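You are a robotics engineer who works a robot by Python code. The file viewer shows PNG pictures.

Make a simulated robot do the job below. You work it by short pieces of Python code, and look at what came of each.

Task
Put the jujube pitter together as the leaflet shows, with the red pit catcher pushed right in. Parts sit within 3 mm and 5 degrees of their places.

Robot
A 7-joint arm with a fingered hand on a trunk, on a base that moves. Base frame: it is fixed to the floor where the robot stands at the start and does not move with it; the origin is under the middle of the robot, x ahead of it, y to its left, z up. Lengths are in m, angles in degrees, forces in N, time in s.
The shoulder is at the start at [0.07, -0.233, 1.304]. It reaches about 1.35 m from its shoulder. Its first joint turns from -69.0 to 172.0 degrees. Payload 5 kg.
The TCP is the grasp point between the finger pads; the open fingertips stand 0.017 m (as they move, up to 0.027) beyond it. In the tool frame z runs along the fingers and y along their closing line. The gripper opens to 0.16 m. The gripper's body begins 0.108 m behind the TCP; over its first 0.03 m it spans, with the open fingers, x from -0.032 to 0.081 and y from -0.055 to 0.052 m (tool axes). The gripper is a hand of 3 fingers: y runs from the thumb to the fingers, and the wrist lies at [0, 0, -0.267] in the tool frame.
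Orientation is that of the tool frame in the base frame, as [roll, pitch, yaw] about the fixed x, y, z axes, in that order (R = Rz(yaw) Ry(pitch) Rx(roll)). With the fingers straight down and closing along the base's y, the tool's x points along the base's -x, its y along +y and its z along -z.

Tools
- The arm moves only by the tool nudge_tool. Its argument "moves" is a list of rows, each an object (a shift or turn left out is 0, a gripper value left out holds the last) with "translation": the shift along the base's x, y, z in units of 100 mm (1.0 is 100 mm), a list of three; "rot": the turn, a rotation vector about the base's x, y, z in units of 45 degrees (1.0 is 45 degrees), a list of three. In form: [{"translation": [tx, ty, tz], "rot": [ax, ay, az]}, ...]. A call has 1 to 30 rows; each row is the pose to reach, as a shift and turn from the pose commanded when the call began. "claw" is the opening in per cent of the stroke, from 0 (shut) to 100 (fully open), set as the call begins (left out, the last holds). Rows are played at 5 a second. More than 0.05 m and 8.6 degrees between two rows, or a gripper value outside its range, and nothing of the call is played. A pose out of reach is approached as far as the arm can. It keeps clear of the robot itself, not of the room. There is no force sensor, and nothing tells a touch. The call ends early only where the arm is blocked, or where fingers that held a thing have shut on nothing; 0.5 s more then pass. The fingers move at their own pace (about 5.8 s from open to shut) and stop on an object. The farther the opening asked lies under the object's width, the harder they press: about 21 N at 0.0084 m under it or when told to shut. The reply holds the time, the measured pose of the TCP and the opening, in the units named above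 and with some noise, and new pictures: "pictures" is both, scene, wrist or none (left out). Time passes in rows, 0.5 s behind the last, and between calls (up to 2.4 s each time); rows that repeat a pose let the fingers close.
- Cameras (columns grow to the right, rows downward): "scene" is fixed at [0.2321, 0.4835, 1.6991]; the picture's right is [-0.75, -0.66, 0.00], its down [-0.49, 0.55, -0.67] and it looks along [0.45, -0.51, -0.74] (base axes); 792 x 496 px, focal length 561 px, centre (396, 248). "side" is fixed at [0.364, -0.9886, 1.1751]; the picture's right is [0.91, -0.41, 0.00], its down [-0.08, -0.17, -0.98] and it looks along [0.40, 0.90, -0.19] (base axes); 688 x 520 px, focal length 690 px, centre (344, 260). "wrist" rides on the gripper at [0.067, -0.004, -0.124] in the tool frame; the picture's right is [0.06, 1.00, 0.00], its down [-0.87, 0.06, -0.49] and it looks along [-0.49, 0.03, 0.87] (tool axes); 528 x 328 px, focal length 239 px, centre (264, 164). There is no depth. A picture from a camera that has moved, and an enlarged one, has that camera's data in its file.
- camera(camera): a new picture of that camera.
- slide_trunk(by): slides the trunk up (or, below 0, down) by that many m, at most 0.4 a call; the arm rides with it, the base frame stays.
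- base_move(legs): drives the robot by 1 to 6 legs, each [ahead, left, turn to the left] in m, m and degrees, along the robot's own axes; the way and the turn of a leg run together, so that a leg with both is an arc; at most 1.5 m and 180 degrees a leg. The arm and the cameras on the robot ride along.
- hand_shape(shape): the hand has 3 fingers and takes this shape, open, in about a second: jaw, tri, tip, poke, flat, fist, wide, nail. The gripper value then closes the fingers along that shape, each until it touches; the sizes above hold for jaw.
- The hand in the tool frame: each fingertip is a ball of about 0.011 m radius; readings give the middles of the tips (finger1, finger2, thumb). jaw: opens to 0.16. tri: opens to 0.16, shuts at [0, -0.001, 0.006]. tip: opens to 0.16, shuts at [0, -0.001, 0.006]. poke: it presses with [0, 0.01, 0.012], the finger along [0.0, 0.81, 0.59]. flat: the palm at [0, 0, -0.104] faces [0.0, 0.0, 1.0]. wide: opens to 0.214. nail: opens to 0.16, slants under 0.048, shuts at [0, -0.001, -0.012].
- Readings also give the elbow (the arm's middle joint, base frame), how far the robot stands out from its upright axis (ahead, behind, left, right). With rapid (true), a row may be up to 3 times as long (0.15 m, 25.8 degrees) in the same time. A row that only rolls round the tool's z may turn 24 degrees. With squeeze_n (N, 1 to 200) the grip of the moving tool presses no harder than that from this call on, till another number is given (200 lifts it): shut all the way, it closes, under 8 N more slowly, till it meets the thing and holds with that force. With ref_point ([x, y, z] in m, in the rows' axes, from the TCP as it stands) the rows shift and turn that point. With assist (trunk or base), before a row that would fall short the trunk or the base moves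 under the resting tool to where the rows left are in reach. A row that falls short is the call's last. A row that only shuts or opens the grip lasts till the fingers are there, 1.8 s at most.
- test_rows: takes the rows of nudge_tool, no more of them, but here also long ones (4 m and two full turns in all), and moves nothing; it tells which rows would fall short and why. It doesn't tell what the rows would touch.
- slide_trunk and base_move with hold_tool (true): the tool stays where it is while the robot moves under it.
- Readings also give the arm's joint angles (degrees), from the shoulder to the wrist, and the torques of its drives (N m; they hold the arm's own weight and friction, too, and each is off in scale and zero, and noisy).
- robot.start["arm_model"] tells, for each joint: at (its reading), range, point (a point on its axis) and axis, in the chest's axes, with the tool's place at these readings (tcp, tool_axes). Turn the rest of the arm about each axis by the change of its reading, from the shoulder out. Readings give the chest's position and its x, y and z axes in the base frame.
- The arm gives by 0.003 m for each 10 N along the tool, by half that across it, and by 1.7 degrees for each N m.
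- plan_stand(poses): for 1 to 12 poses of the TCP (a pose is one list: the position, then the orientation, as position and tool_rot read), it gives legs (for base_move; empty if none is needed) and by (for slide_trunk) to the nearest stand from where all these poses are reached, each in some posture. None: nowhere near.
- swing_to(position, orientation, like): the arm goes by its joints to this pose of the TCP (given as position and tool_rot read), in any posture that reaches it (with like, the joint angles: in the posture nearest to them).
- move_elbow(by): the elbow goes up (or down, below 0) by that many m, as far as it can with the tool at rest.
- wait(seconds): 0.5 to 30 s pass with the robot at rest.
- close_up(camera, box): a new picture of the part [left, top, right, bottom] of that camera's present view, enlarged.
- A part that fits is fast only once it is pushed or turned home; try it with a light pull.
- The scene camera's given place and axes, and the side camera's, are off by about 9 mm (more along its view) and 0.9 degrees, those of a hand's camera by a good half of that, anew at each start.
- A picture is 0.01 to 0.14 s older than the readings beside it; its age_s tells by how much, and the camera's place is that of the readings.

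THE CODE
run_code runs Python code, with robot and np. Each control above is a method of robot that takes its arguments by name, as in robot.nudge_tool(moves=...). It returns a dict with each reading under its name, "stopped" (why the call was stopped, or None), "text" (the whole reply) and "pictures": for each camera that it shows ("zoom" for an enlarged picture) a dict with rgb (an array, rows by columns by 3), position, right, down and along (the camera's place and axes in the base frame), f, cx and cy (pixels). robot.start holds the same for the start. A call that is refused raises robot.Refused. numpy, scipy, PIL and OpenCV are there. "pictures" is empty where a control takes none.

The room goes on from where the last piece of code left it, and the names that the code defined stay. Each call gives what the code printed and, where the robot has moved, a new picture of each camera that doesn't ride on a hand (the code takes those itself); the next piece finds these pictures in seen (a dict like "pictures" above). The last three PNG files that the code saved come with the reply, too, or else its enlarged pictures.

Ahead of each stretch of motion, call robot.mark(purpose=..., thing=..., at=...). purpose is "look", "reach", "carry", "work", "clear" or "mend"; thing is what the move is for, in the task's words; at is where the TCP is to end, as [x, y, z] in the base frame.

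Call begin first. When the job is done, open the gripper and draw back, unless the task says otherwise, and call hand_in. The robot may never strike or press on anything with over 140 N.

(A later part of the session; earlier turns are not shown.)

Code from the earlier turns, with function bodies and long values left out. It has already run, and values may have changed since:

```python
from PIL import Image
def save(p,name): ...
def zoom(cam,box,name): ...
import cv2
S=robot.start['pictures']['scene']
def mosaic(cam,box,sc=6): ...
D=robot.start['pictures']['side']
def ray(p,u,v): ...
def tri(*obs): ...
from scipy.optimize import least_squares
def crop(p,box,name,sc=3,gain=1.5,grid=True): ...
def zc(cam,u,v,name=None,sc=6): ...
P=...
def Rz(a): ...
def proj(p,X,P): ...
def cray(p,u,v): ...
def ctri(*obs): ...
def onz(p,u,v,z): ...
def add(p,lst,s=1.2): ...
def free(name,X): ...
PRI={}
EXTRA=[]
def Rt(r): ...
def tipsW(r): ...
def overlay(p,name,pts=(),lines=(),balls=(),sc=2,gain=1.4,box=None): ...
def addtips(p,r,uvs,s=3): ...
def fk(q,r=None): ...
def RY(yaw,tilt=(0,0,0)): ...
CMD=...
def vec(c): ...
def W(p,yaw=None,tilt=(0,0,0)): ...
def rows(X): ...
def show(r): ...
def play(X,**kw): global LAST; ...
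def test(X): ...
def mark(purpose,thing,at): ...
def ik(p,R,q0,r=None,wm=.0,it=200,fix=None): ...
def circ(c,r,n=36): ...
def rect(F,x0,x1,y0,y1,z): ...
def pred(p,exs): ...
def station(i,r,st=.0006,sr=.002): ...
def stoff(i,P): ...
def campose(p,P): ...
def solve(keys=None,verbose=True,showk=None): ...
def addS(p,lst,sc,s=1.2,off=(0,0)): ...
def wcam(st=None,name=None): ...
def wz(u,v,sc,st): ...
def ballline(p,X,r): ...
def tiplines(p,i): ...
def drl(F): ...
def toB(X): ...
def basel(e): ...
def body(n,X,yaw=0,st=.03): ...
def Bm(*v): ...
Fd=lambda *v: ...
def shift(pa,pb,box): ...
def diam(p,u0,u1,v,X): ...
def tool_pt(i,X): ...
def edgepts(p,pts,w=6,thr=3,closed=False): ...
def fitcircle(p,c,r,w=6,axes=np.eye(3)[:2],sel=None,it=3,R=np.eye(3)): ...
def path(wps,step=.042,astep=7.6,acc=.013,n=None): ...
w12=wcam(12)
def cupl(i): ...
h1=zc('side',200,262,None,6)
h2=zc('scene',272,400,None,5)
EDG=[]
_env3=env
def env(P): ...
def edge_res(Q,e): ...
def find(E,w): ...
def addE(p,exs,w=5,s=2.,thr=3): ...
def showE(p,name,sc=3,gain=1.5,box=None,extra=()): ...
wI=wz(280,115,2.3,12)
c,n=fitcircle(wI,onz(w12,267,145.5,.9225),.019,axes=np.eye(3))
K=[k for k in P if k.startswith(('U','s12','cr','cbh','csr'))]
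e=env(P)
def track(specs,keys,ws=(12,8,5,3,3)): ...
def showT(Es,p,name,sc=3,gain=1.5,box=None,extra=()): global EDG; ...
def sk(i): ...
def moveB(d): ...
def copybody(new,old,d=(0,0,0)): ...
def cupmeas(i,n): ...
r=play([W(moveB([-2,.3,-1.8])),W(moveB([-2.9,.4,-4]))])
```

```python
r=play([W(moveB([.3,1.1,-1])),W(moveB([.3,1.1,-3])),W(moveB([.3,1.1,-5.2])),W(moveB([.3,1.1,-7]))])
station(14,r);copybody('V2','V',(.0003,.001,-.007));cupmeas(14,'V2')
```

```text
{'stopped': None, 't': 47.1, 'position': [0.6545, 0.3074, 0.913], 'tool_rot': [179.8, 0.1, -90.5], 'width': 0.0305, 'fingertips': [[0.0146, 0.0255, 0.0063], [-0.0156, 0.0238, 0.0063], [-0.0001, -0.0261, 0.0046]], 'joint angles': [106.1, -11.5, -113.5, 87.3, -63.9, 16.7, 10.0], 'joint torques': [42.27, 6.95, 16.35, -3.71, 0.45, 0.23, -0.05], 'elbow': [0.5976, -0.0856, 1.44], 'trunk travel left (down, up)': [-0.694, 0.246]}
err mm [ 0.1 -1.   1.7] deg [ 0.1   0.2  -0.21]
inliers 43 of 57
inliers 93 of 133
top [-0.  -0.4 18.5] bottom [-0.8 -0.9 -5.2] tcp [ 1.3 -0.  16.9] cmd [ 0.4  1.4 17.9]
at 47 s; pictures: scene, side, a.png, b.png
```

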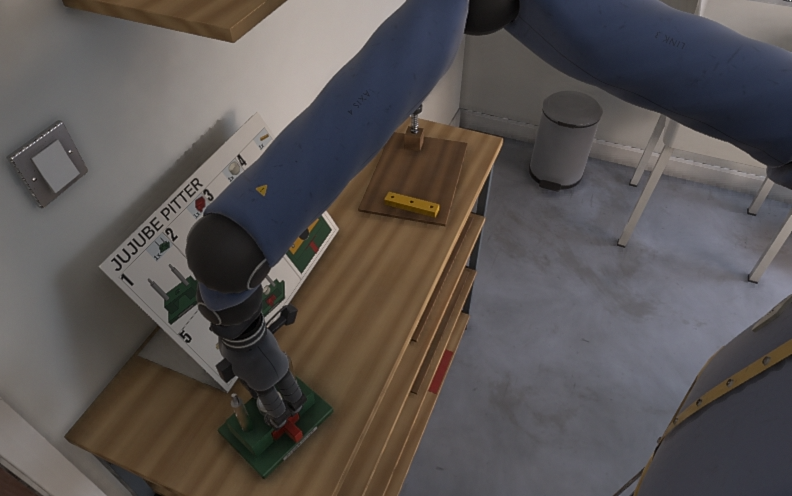

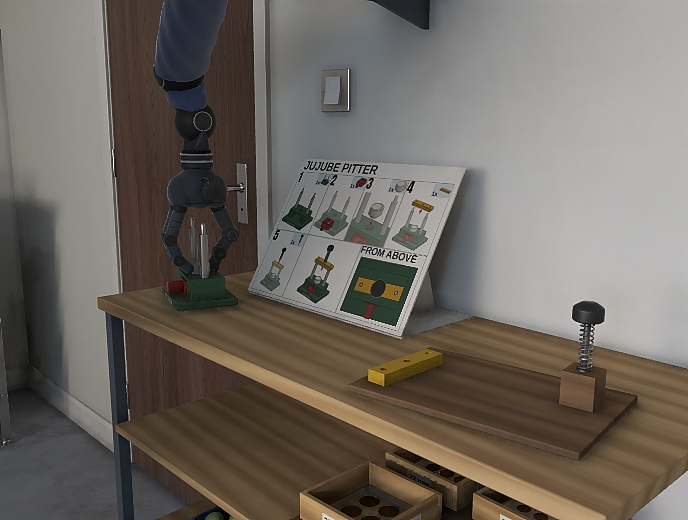

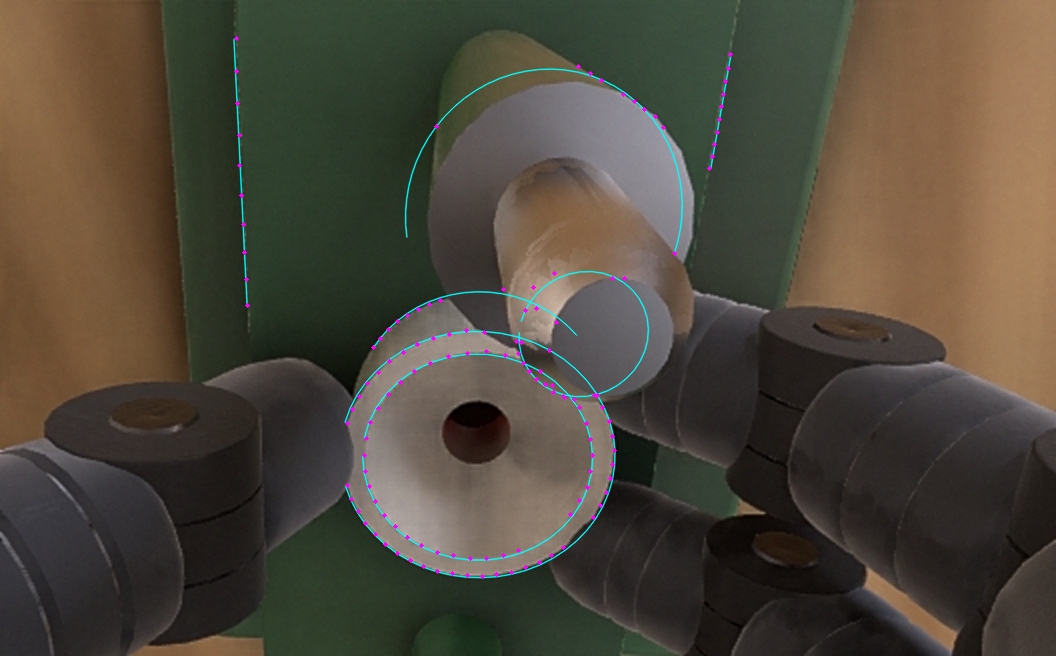

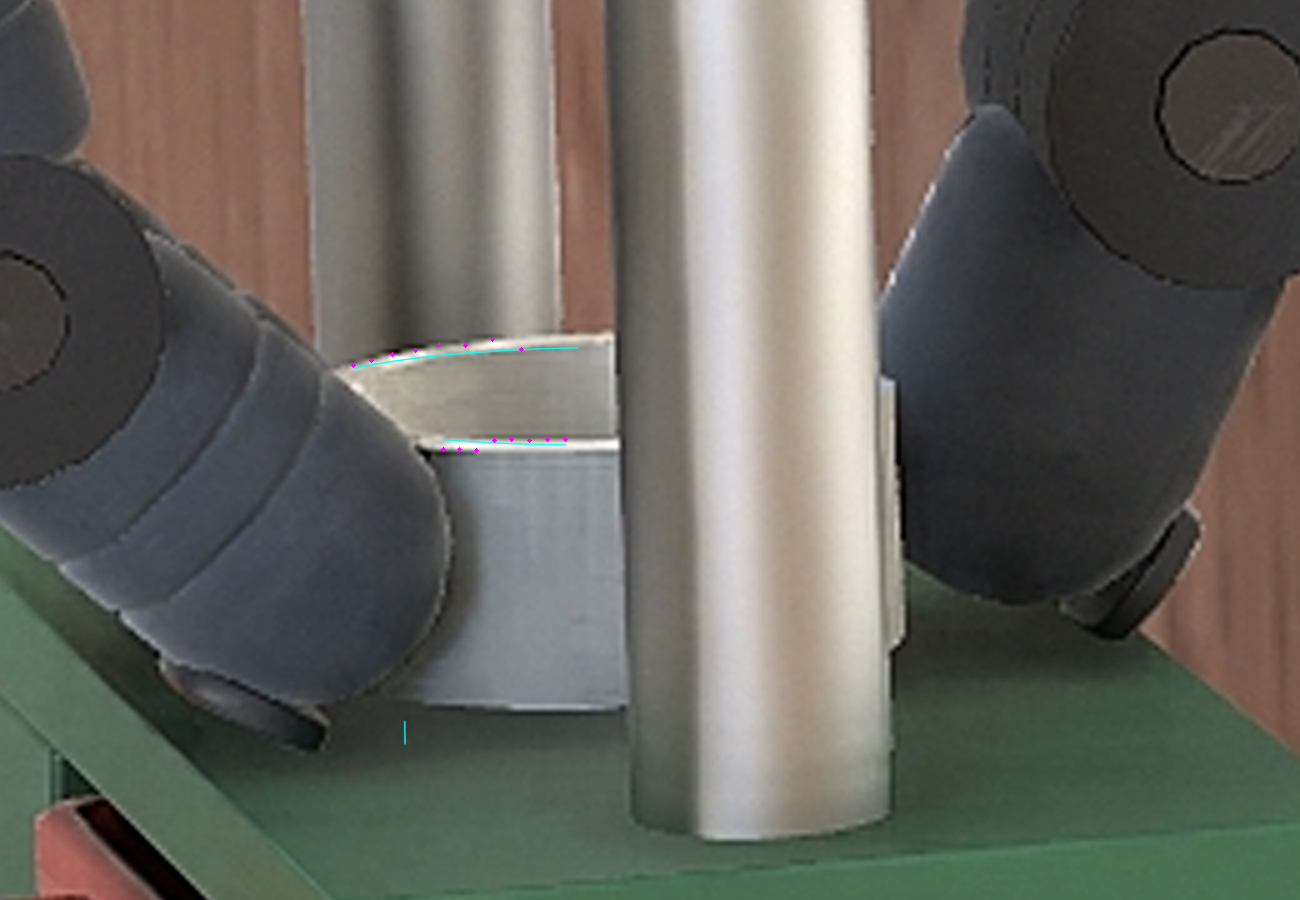

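```python
for k in sk(14): P[k]=0.
e=env(P);yy=180+np.degrees(P['Ya'])
g=e['Y'](0,0,.0205)
p0=CMD['p'].copy()
mark('clear','white cup',p0+[0,0,.13])
r=play([W(p0+[0,0,.0006])]*2,claw=28)
p0=CMD['p'].copy()
mark('reach','yellow bridge',g)
X=path([W([p0[0],p0[1],.99]),W([p0[0],p0[1],1.065]),W([.645,.03,1.03],238),W(g+[0,0,.11],yy),W(g,yy)],step=.047,acc=.014)
print(len(X));print(X[:,:4].round(3));test(X)
```

```text
{'stopped': None, 't': 48.8, 'position': [0.6541, 0.3074, 0.9123], 'tool_rot': [179.7, 0.0, -90.5], 'width': 0.0457, 'fingertips': [[0.0156, 0.033, 0.0054], [-0.0148, 0.0327, 0.0064], [-0.0009, -0.0354, 0.0045]], 'joint angles': [106.0, -11.5, -113.5, 87.4, -63.9, 16.7, 10.0], 'joint torques': [44.68, 7.88, 16.46, -5.19, 0.19, -0.05, 0.03], 'elbow': [0.5976, -0.0856, 1.44], 'trunk travel left (down, up)': [-0.694, 0.246]}
err mm [-0.3 -1.   0.4] deg [ 0.    0.3  -0.22]
23
[[ 6.54000e-01  3.08000e-01  9.20000e-01  2.69715e+02]
 [ 6.54000e-01  3.08000e-01  9.41000e-01  2.69715e+02]
 [ 6.54000e-01  3.08000e-01  9.75000e-01  2.69715e+02]
 [ 6.54000e-01  3.08000e-01  1.00600e+00  2.69715e+02]
 [ 6.54000e-01  3.08000e-01  1.02700e+00  2.69715e+02]
 [ 6.54000e-01  3.02000e-01  1.04100e+00  2.69024e+02]
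 [ 6.53000e-01  2.81000e-01  1.05000e+00  2.66544e+02]
 [ 6.52000e-01  2.43000e-01  1.05300e+00  2.62310e+02]
 [ 6.51000e-01  1.98000e-01  1.05100e+00  2.57094e+02]
 [ 6.49000e-01  1.52000e-01  1.04500e+00  2.51871e+02]
 [ 6.52000e-01  1.06000e-01  1.03900e+00  2.46471e+02]
 [ 6.59000e-01  6.10000e-02  1.03300e+00  2.40893e+02]
 [ 6.72000e-01  1.80000e-02  1.02600e+00  2.35200e+02]
 [ 6.88000e-01 -2.50000e-02  1.01800e+00  2.29454e+02]
 [ 7.08000e-01 -6.50000e-02  1.01100e+00  2.23709e+02]
 [ 7.32000e-01 -1.04000e-01  1.00300e+00  2.18008e+02]
 [ 7.56000e-01 -1.42000e-01  9.92000e-01  2.12434e+02]
 [ 7.78000e-01 -1.77000e-01  9.73000e-01  2.07215e+02]
 [ 7.96000e-01 -2.03000e-01  9.46000e-01  2.03262e+02]
 [ 8.05000e-01 -2.18000e-01  9.16000e-01  2.01076e+02]
 [ 8.09000e-01 -2.23000e-01  8.92000e-01  2.00265e+02]
 [ 8.09000e-01 -2.25000e-01  8.76000e-01  2.00072e+02]
 [ 8.10000e-01 -2.25000e-01  8.70000e-01  2.00055e+02]]
every row is in reach
fingertips at the last pose, as now bent (base frame): [[0.784, -0.199, 0.864], [0.812, -0.189, 0.864], [0.821, -0.258, 0.865]]
at 49 s; pictures: scene, side
```

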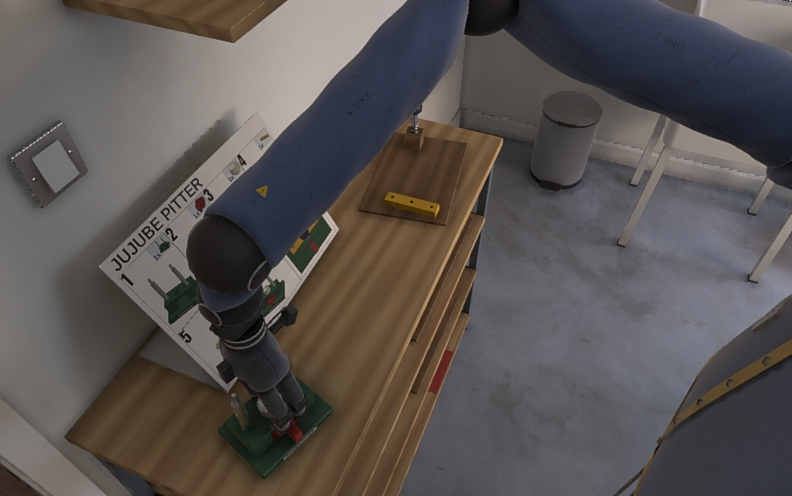

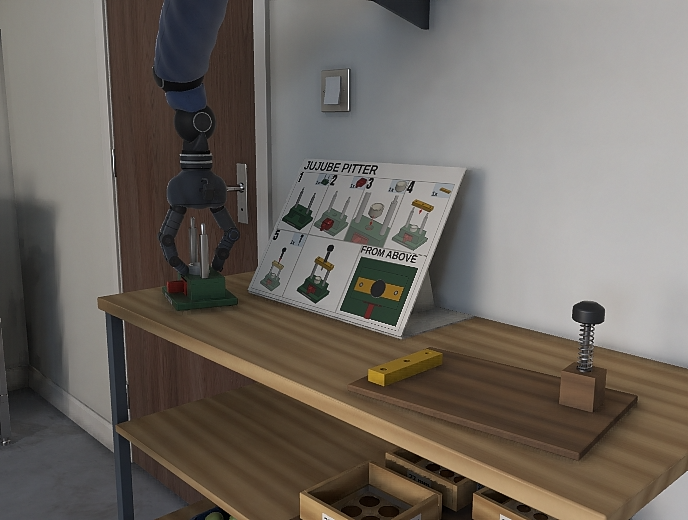

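```python
e=env(P)
h1=zc('side',200,262,None,6)
overlay(h1,'a.png',lines=[circ(e['B'](0,0,0),.019),circ(e['B'](0,0,.0175),.019)],sc=5,gain=1.8,box=[220,190,480,370])
```

```text
at 49 s; pictures: a.png
```

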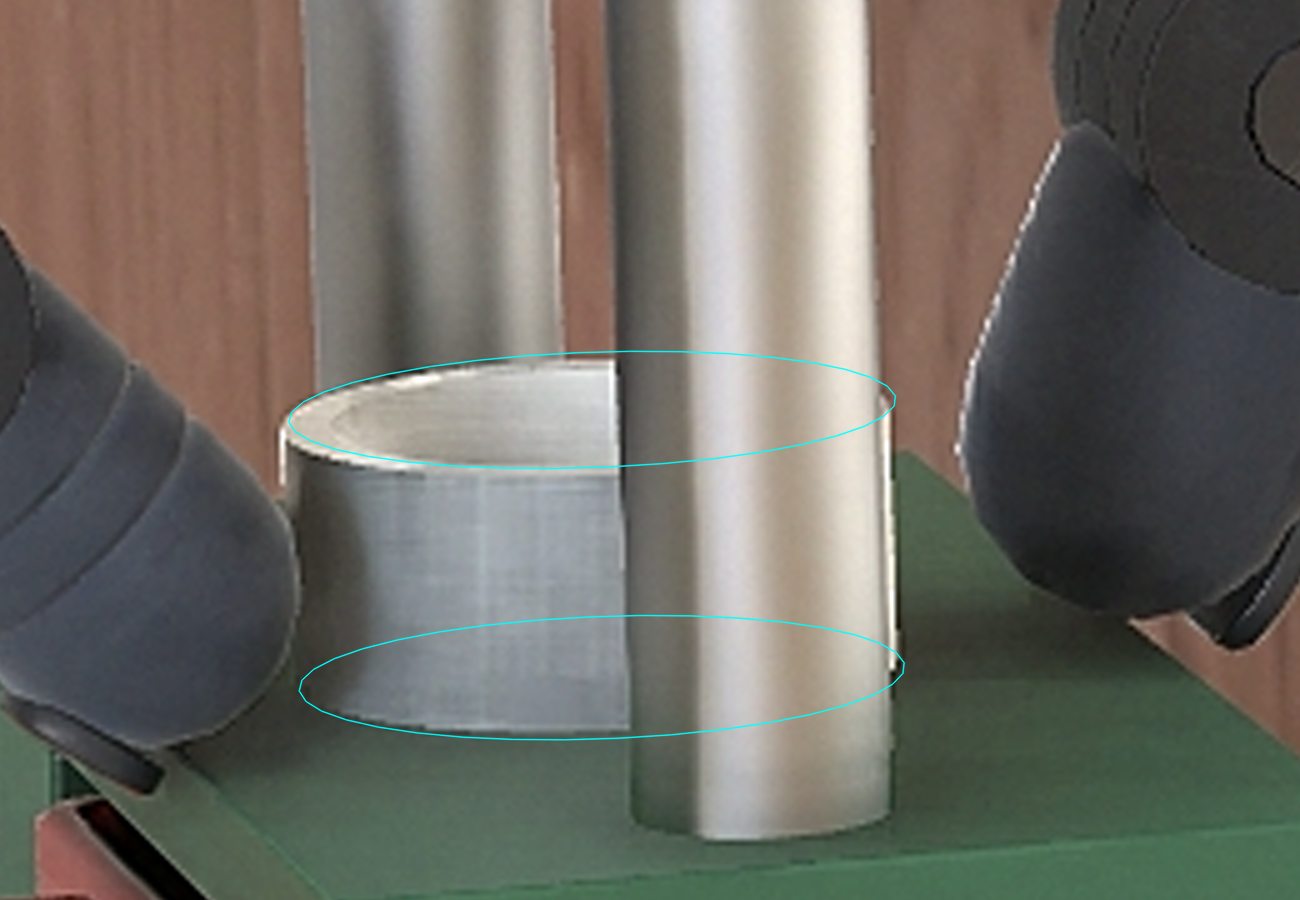

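```python
mark('reach','yellow bridge',g)
r=play(X)
station(15,r);wJ=wz(265,135,1.3,15)
e=env(P)
def barl(F): return [rect(F,-P['yl'],P['yl'],-P['yw'],P['yw'],P['yh'])]+[circ(F(s*P['ps'],0,P['yh']),.0046) for s in (-1,0,1)]
overlay(wJ,'a.png',lines=barl(e['Y'])+tiplines(wJ,15),sc=3,gain=1.1)
h1=zc('side',407,360,None,6);cB2=zc('scene',277,410,None,4)
overlay(h1,'b.png',lines=barl(e['Y'])+tiplines(h1,15),gain=1.5);overlay(cB2,'c.png',lines=basel(e)+[circ(e['B'](0,0,.0171),.019)],gain=1.6)
```

```text
{'stopped': None, 't': 54.4, 'position': [0.8084, -0.2247, 0.8722], 'tool_rot': [179.9, 0.0, -159.7], 'width': 0.0454, 'fingertips': [[0.0156, 0.033, 0.0054], [-0.0148, 0.0327, 0.0064], [-0.0009, -0.0354, 0.0045]], 'joint angles': [103.3, 34.2, -120.0, 95.8, -66.6, 8.5, 40.3], 'joint torques': [47.91, -4.05, 18.05, -2.8, 0.24, -0.04, 0.06], 'elbow': [0.5423, -0.5204, 1.3991], 'trunk travel left (down, up)': [-0.694, 0.246]}
err mm [-1.1  0.1  2.5] deg [0.09 0.03 0.24]
at 54 s; pictures: scene, side, a.png, b.png, c.png
```

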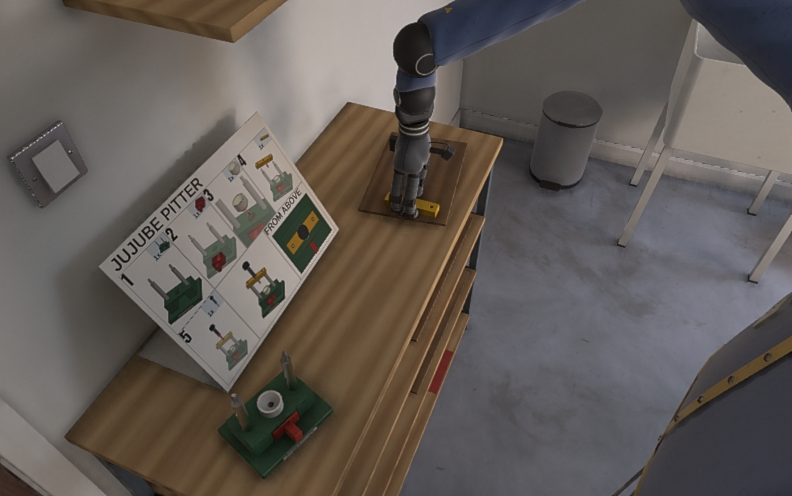

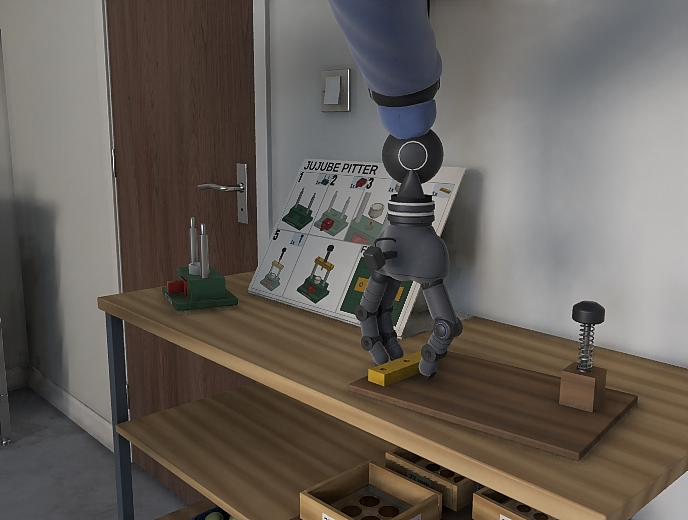

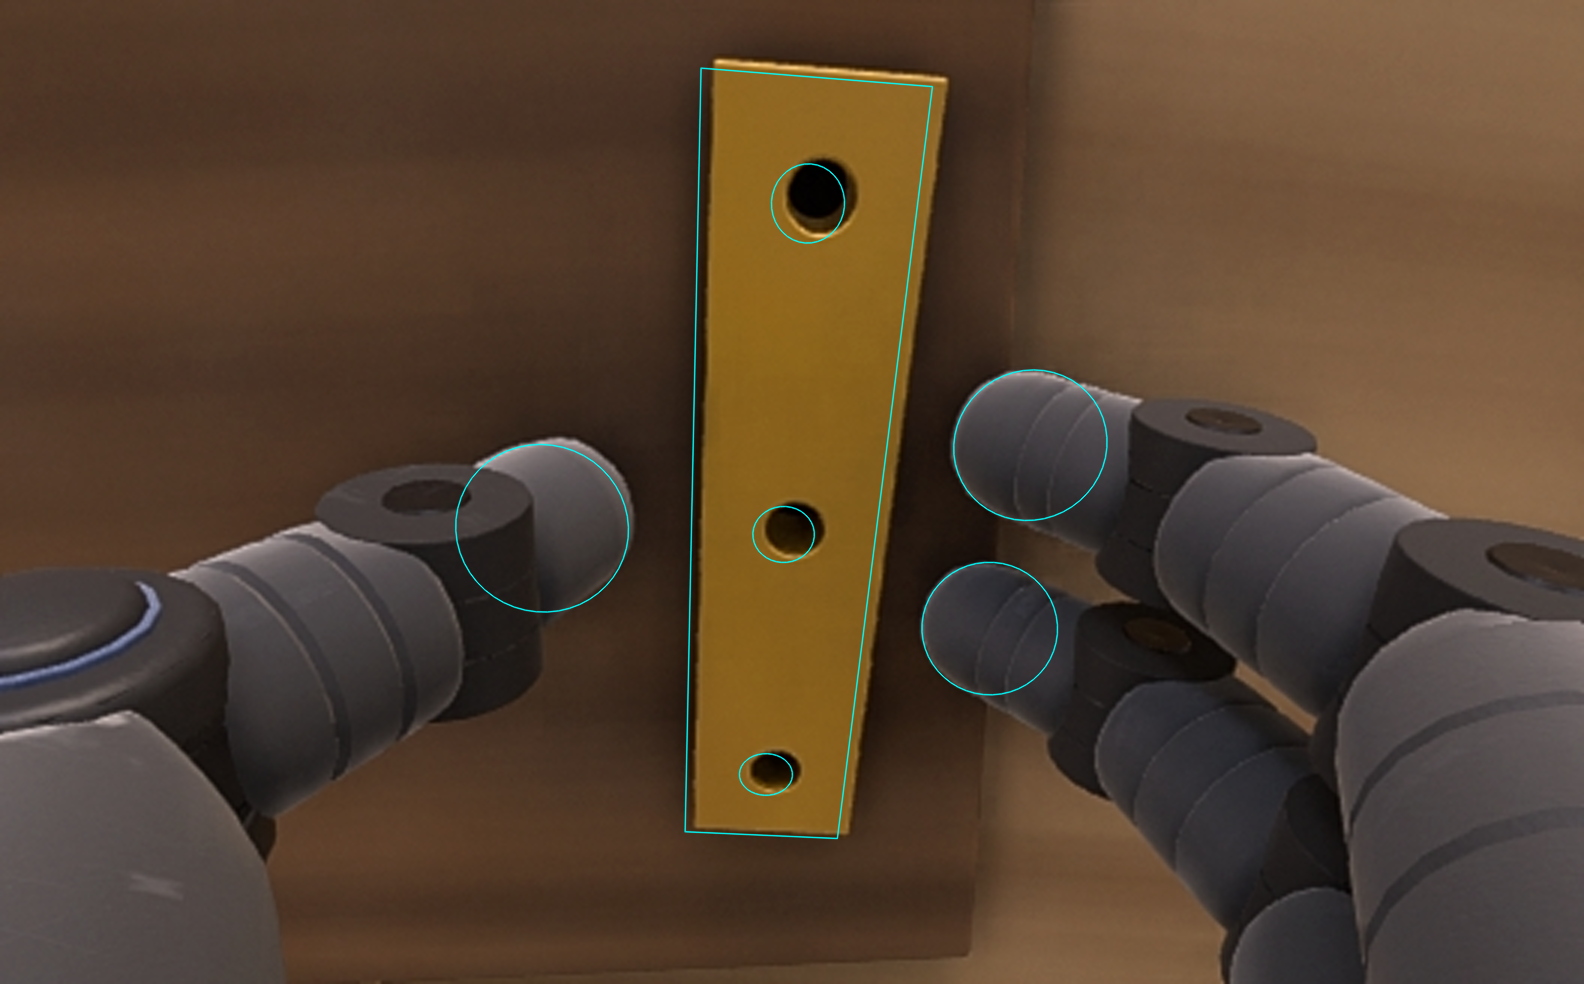

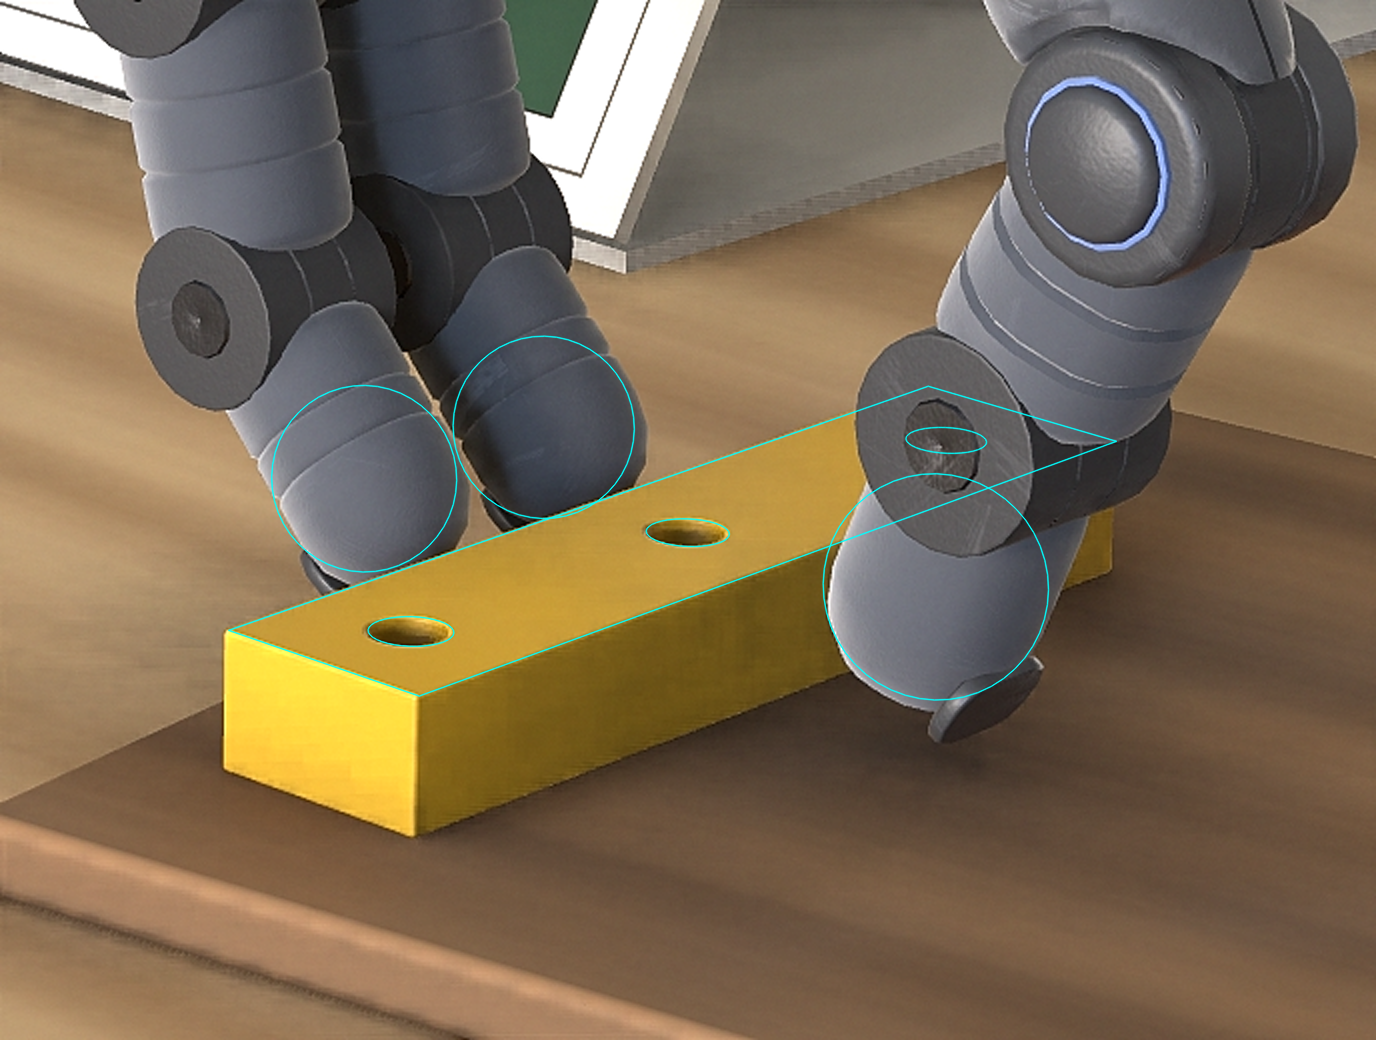

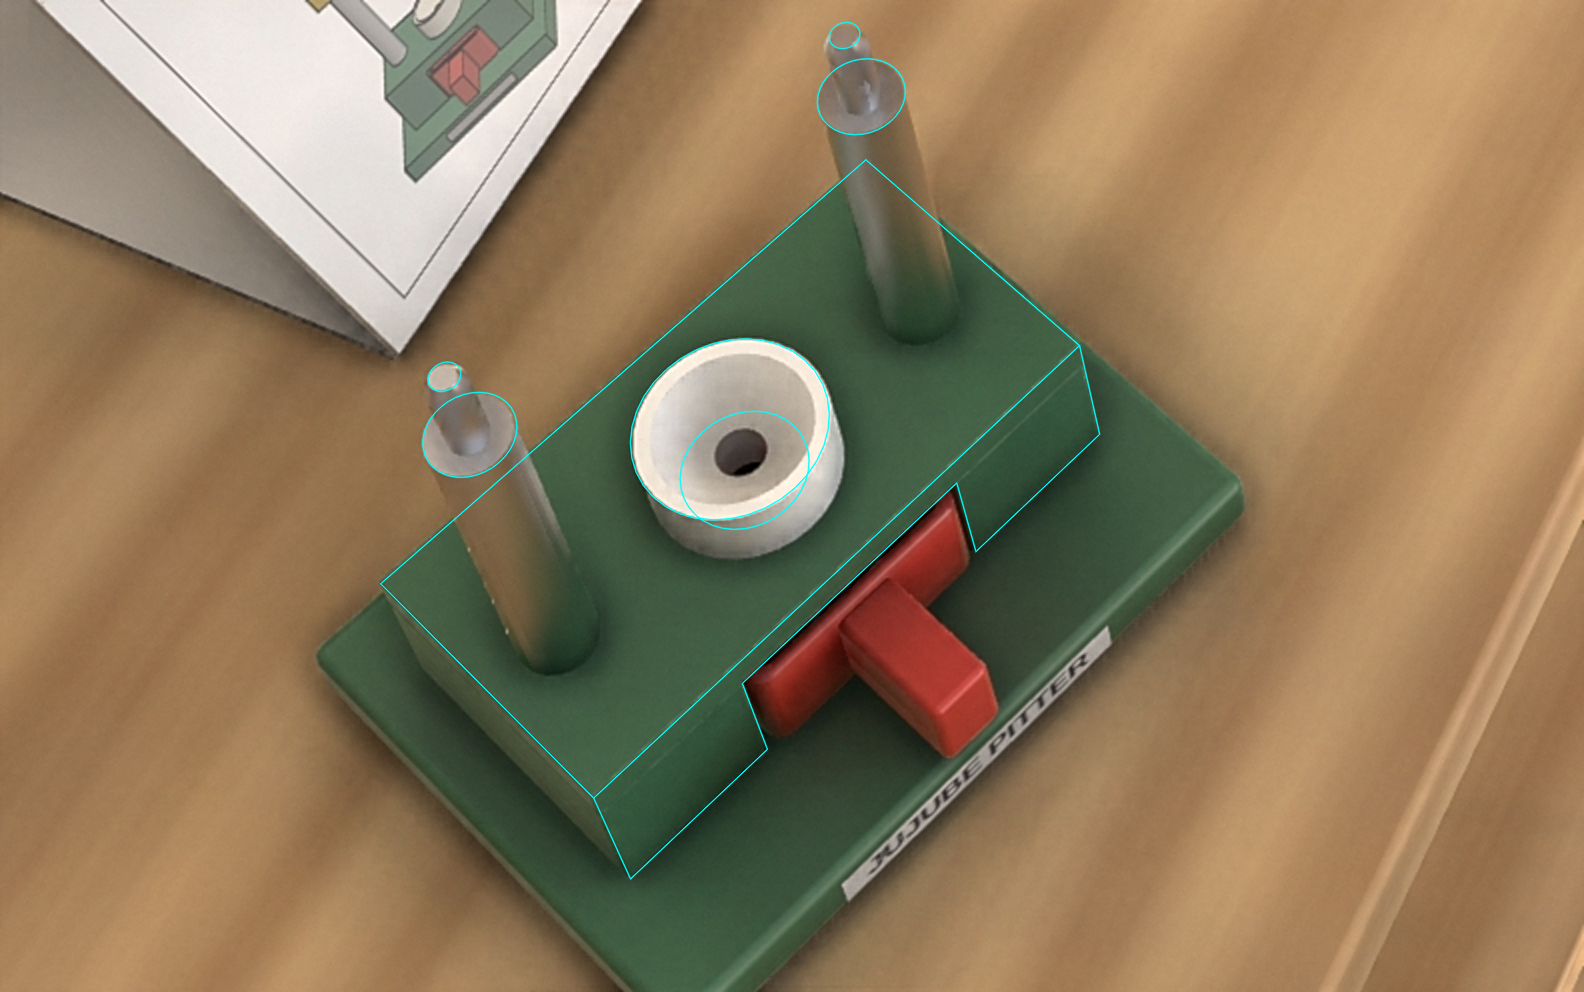

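```python
ty=RY(yy).as_matrix()[:,1]
x=W(CMD['p']+.0012*ty+[0,0,-.0027])
r=play([x]*4,claw=8,squeeze_n=15)
station(16,r);wJ=wz(265,135,1.3,16)
e=env(P)
overlay(wJ,'a.png',lines=barl(e['Y'])+tiplines(wJ,16),sc=3,gain=1.1)
h1=zc('side',407,360,None,6)
overlay(h1,'b.png',lines=barl(e['Y'])+tiplines(h1,16),gain=1.5)
```

```text
{'stopped': None, 't': 55.5, 'position': [0.8084, -0.2238, 0.8677], 'tool_rot': [179.9, 0.0, -159.7], 'width': 0.0257, 'fingertips': [[0.0152, 0.0223, 0.0067], [-0.0152, 0.0218, 0.0062], [-0.0011, -0.0225, 0.0039]], 'joint angles': [103.0, 34.1, -120.0, 95.7, -66.5, 8.3, 40.3], 'joint torques': [49.17, -3.03, 18.75, -1.67, 0.2, 0.04, 0.22], 'elbow': [0.5425, -0.5194, 1.3979], 'trunk travel left (down, up)': [-0.694, 0.246]}
err mm [-0.7 -0.2  0.7] deg [0.09 0.03 0.24]
at 56 s; pictures: scene, side, a.png, b.png
```

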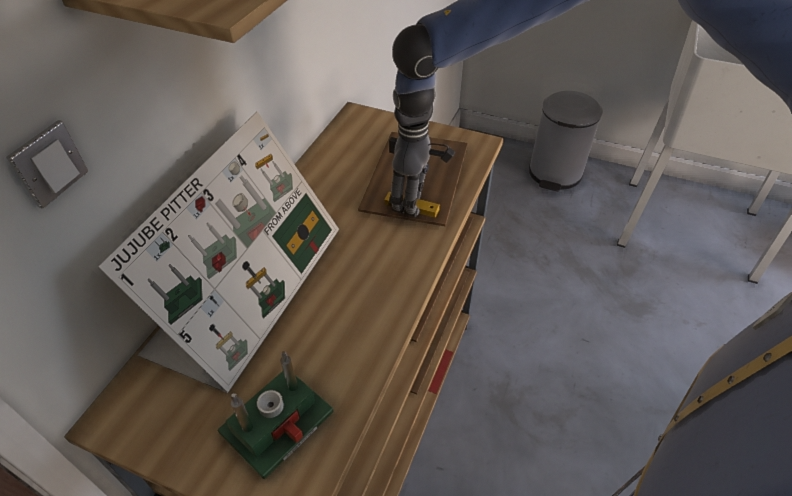

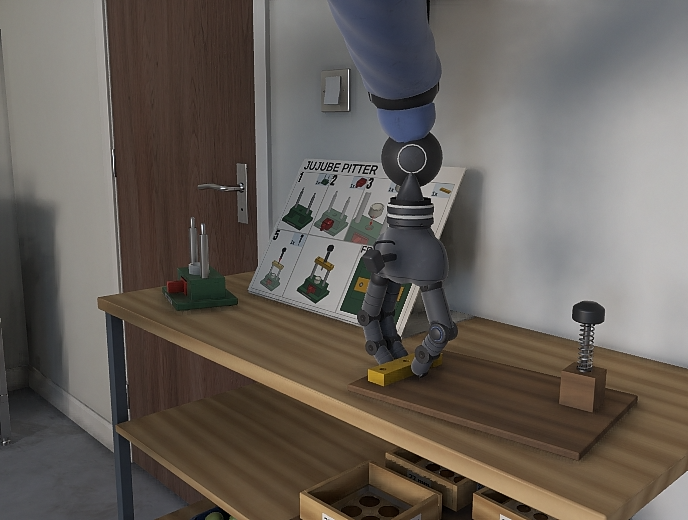

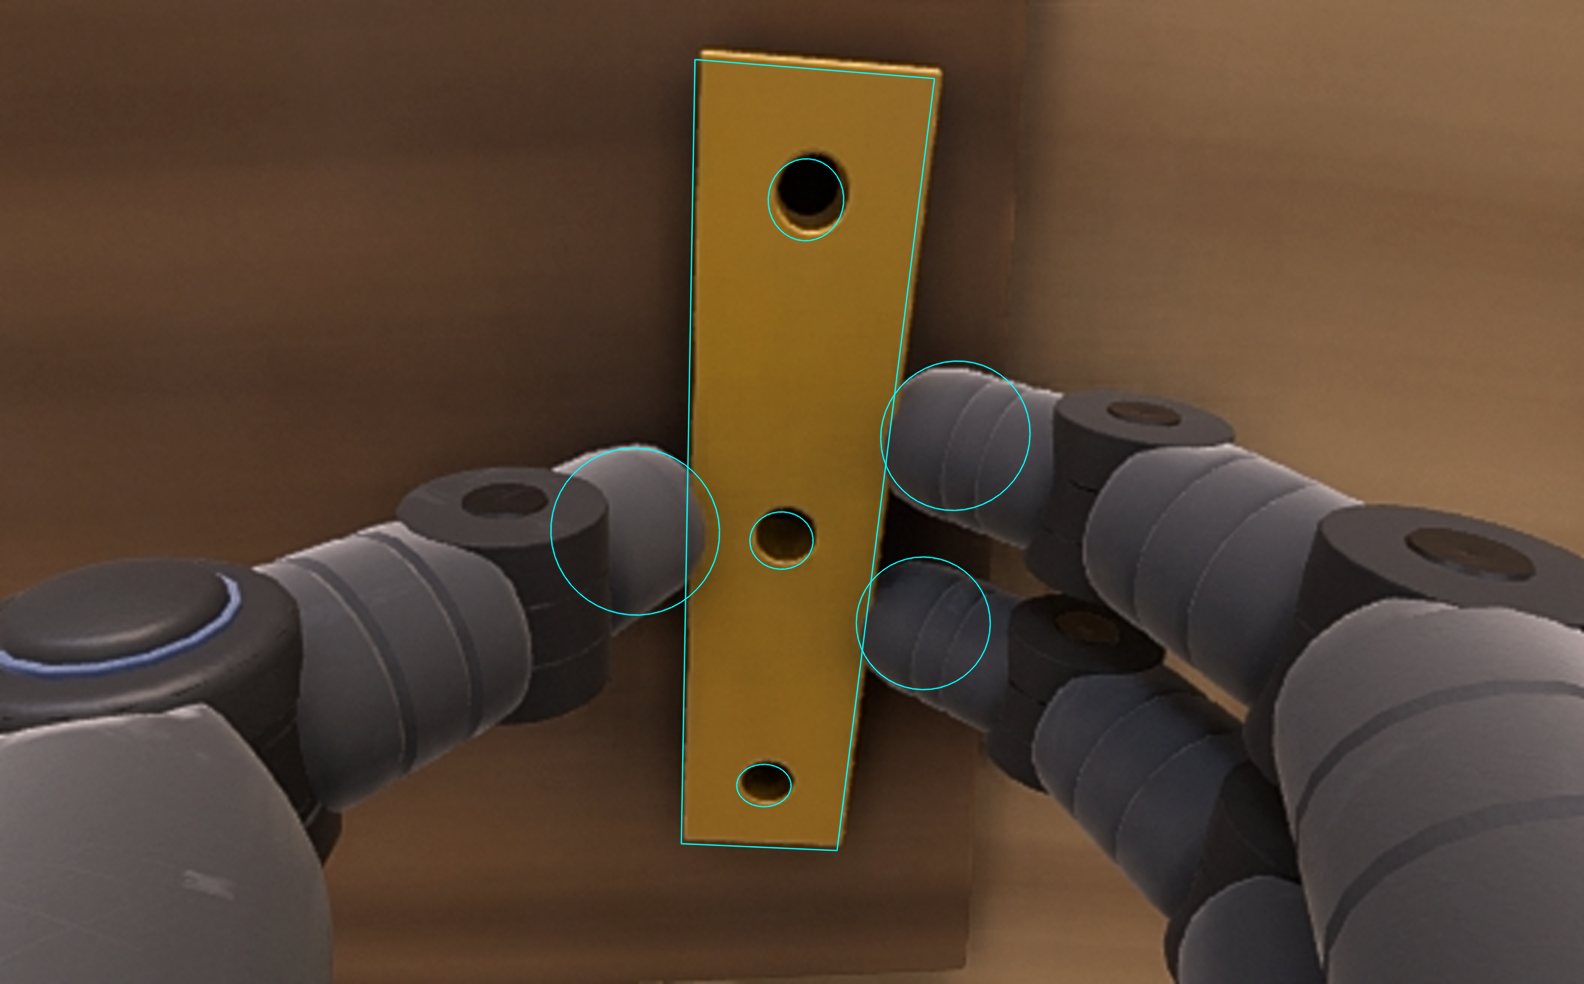

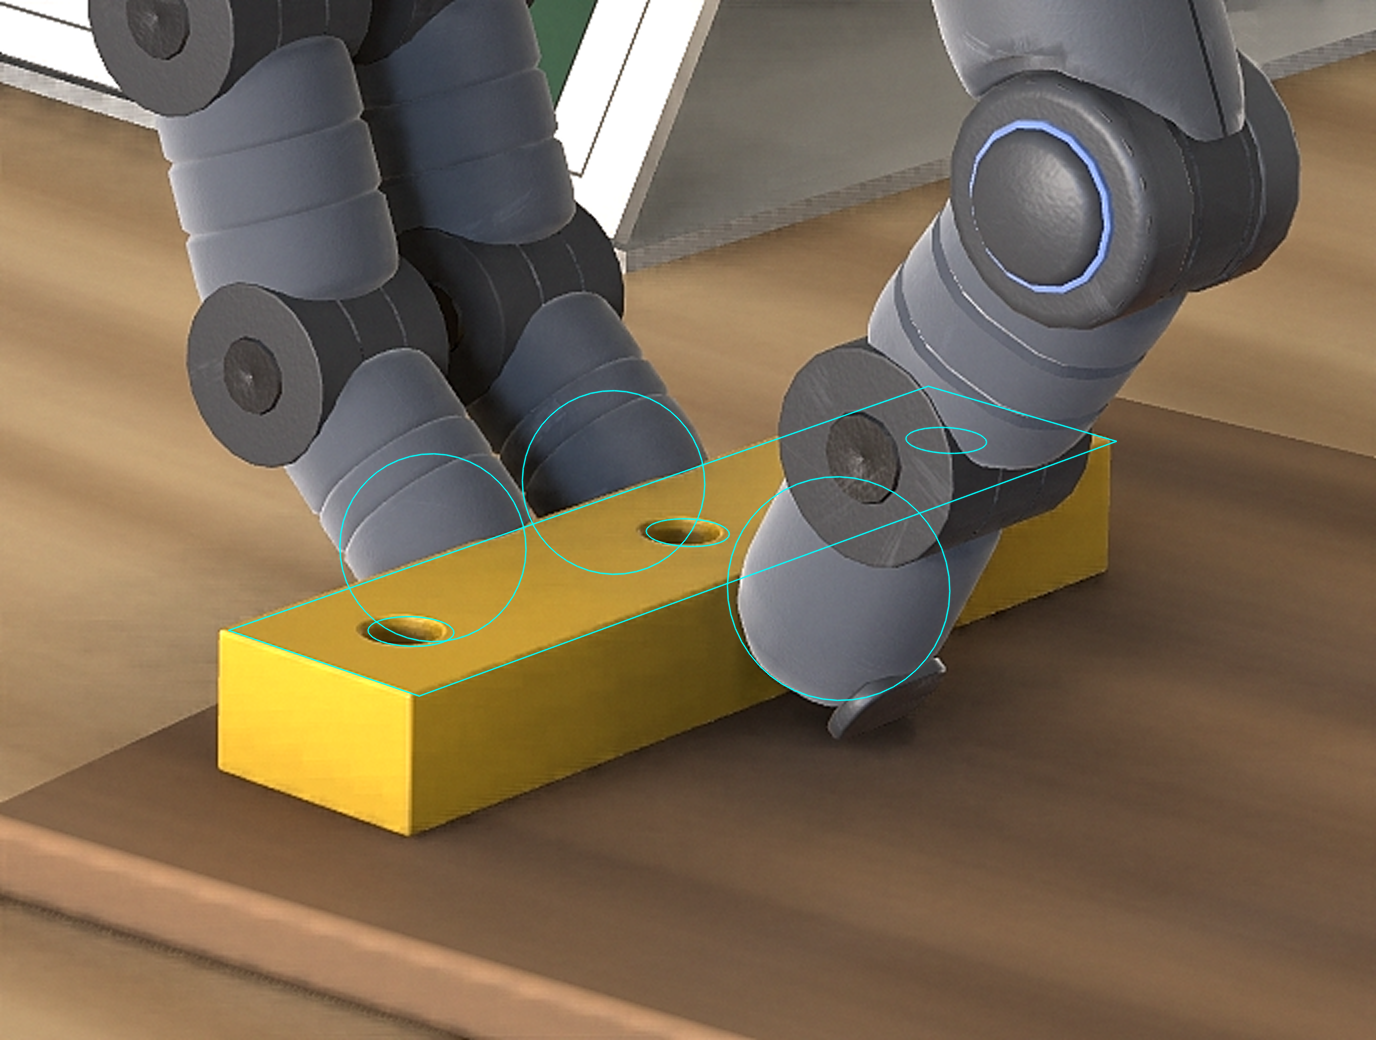

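```python
mark('carry','yellow bridge',Bm(0,0,100))
p0=CMD['p'].copy()
r=play([W(p0+[0,0,z]) for z in (.005,.013,.02)])
station(17,r);wK=wz(265,135,1.3,17)
e=env(P)
body('G',e['Y'](-.0007,.0005,.0195),P['Ya'],.08)
def barE(n): return [f'LI("{n}",(-yl+.002,{s}yw,yh),({a},{s}yw,yh),12)' for s,a in (('',-.03),('-',-.015))]+[f'LI("{n}",({a},{s}yw,yh),(yl-.002,{s}yw,yh),12)' for s,a in (('',.03),('-',.02))]+[f'LI("{n}",({s}yl,-.012,yh),({s}yl,.012,yh),10)' for s in ('','-')]
h1=zc('side',407,350,None,6)
Es=track([(wK,barE('G'))],['G'+k for k in 'xyzabc'],(8,5,3,3))
print({k:round(P['G'+k],4) for k in 'xyzabc'})
showT(Es,wK,'a.png',3,1.1)
e=env(P);overlay(h1,'b.png',lines=barl(lambda *v:e['F']('G',*v))+tiplines(h1,17),gain=1.5)
print(tool_pt(17,e['F']('G',0,0,0)))
```

```text
{'stopped': None, 't': 56.6, 'position': [0.809, -0.224, 0.8878], 'tool_rot': [179.9, 0.0, -159.7], 'width': 0.0242, 'fingertips': [[0.0152, 0.0223, 0.0067], [-0.0152, 0.0218, 0.0062], [-0.0006, -0.024, 0.0042]], 'joint angles': [104.2, 34.4, -119.3, 96.2, -67.8, 9.1, 40.4], 'joint torques': [49.09, -3.21, 19.71, -3.31, 0.38, -0.09, -0.02], 'elbow': [0.5388, -0.526, 1.4038], 'trunk travel left (down, up)': [-0.694, 0.246]}
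err mm [-0.1 -0.4  0.8] deg [0.09 0.03 0.24]
inliers 76 of 76
{'x': 0.809, 'y': -0.2256, 'z': 0.8699, 'a': -0.0137, 'b': 0.0109, 'c': 0.3488}
[ 0.00053096 -0.00159158  0.01786226]
at 57 s; pictures: scene, side, a.png, b.png
```

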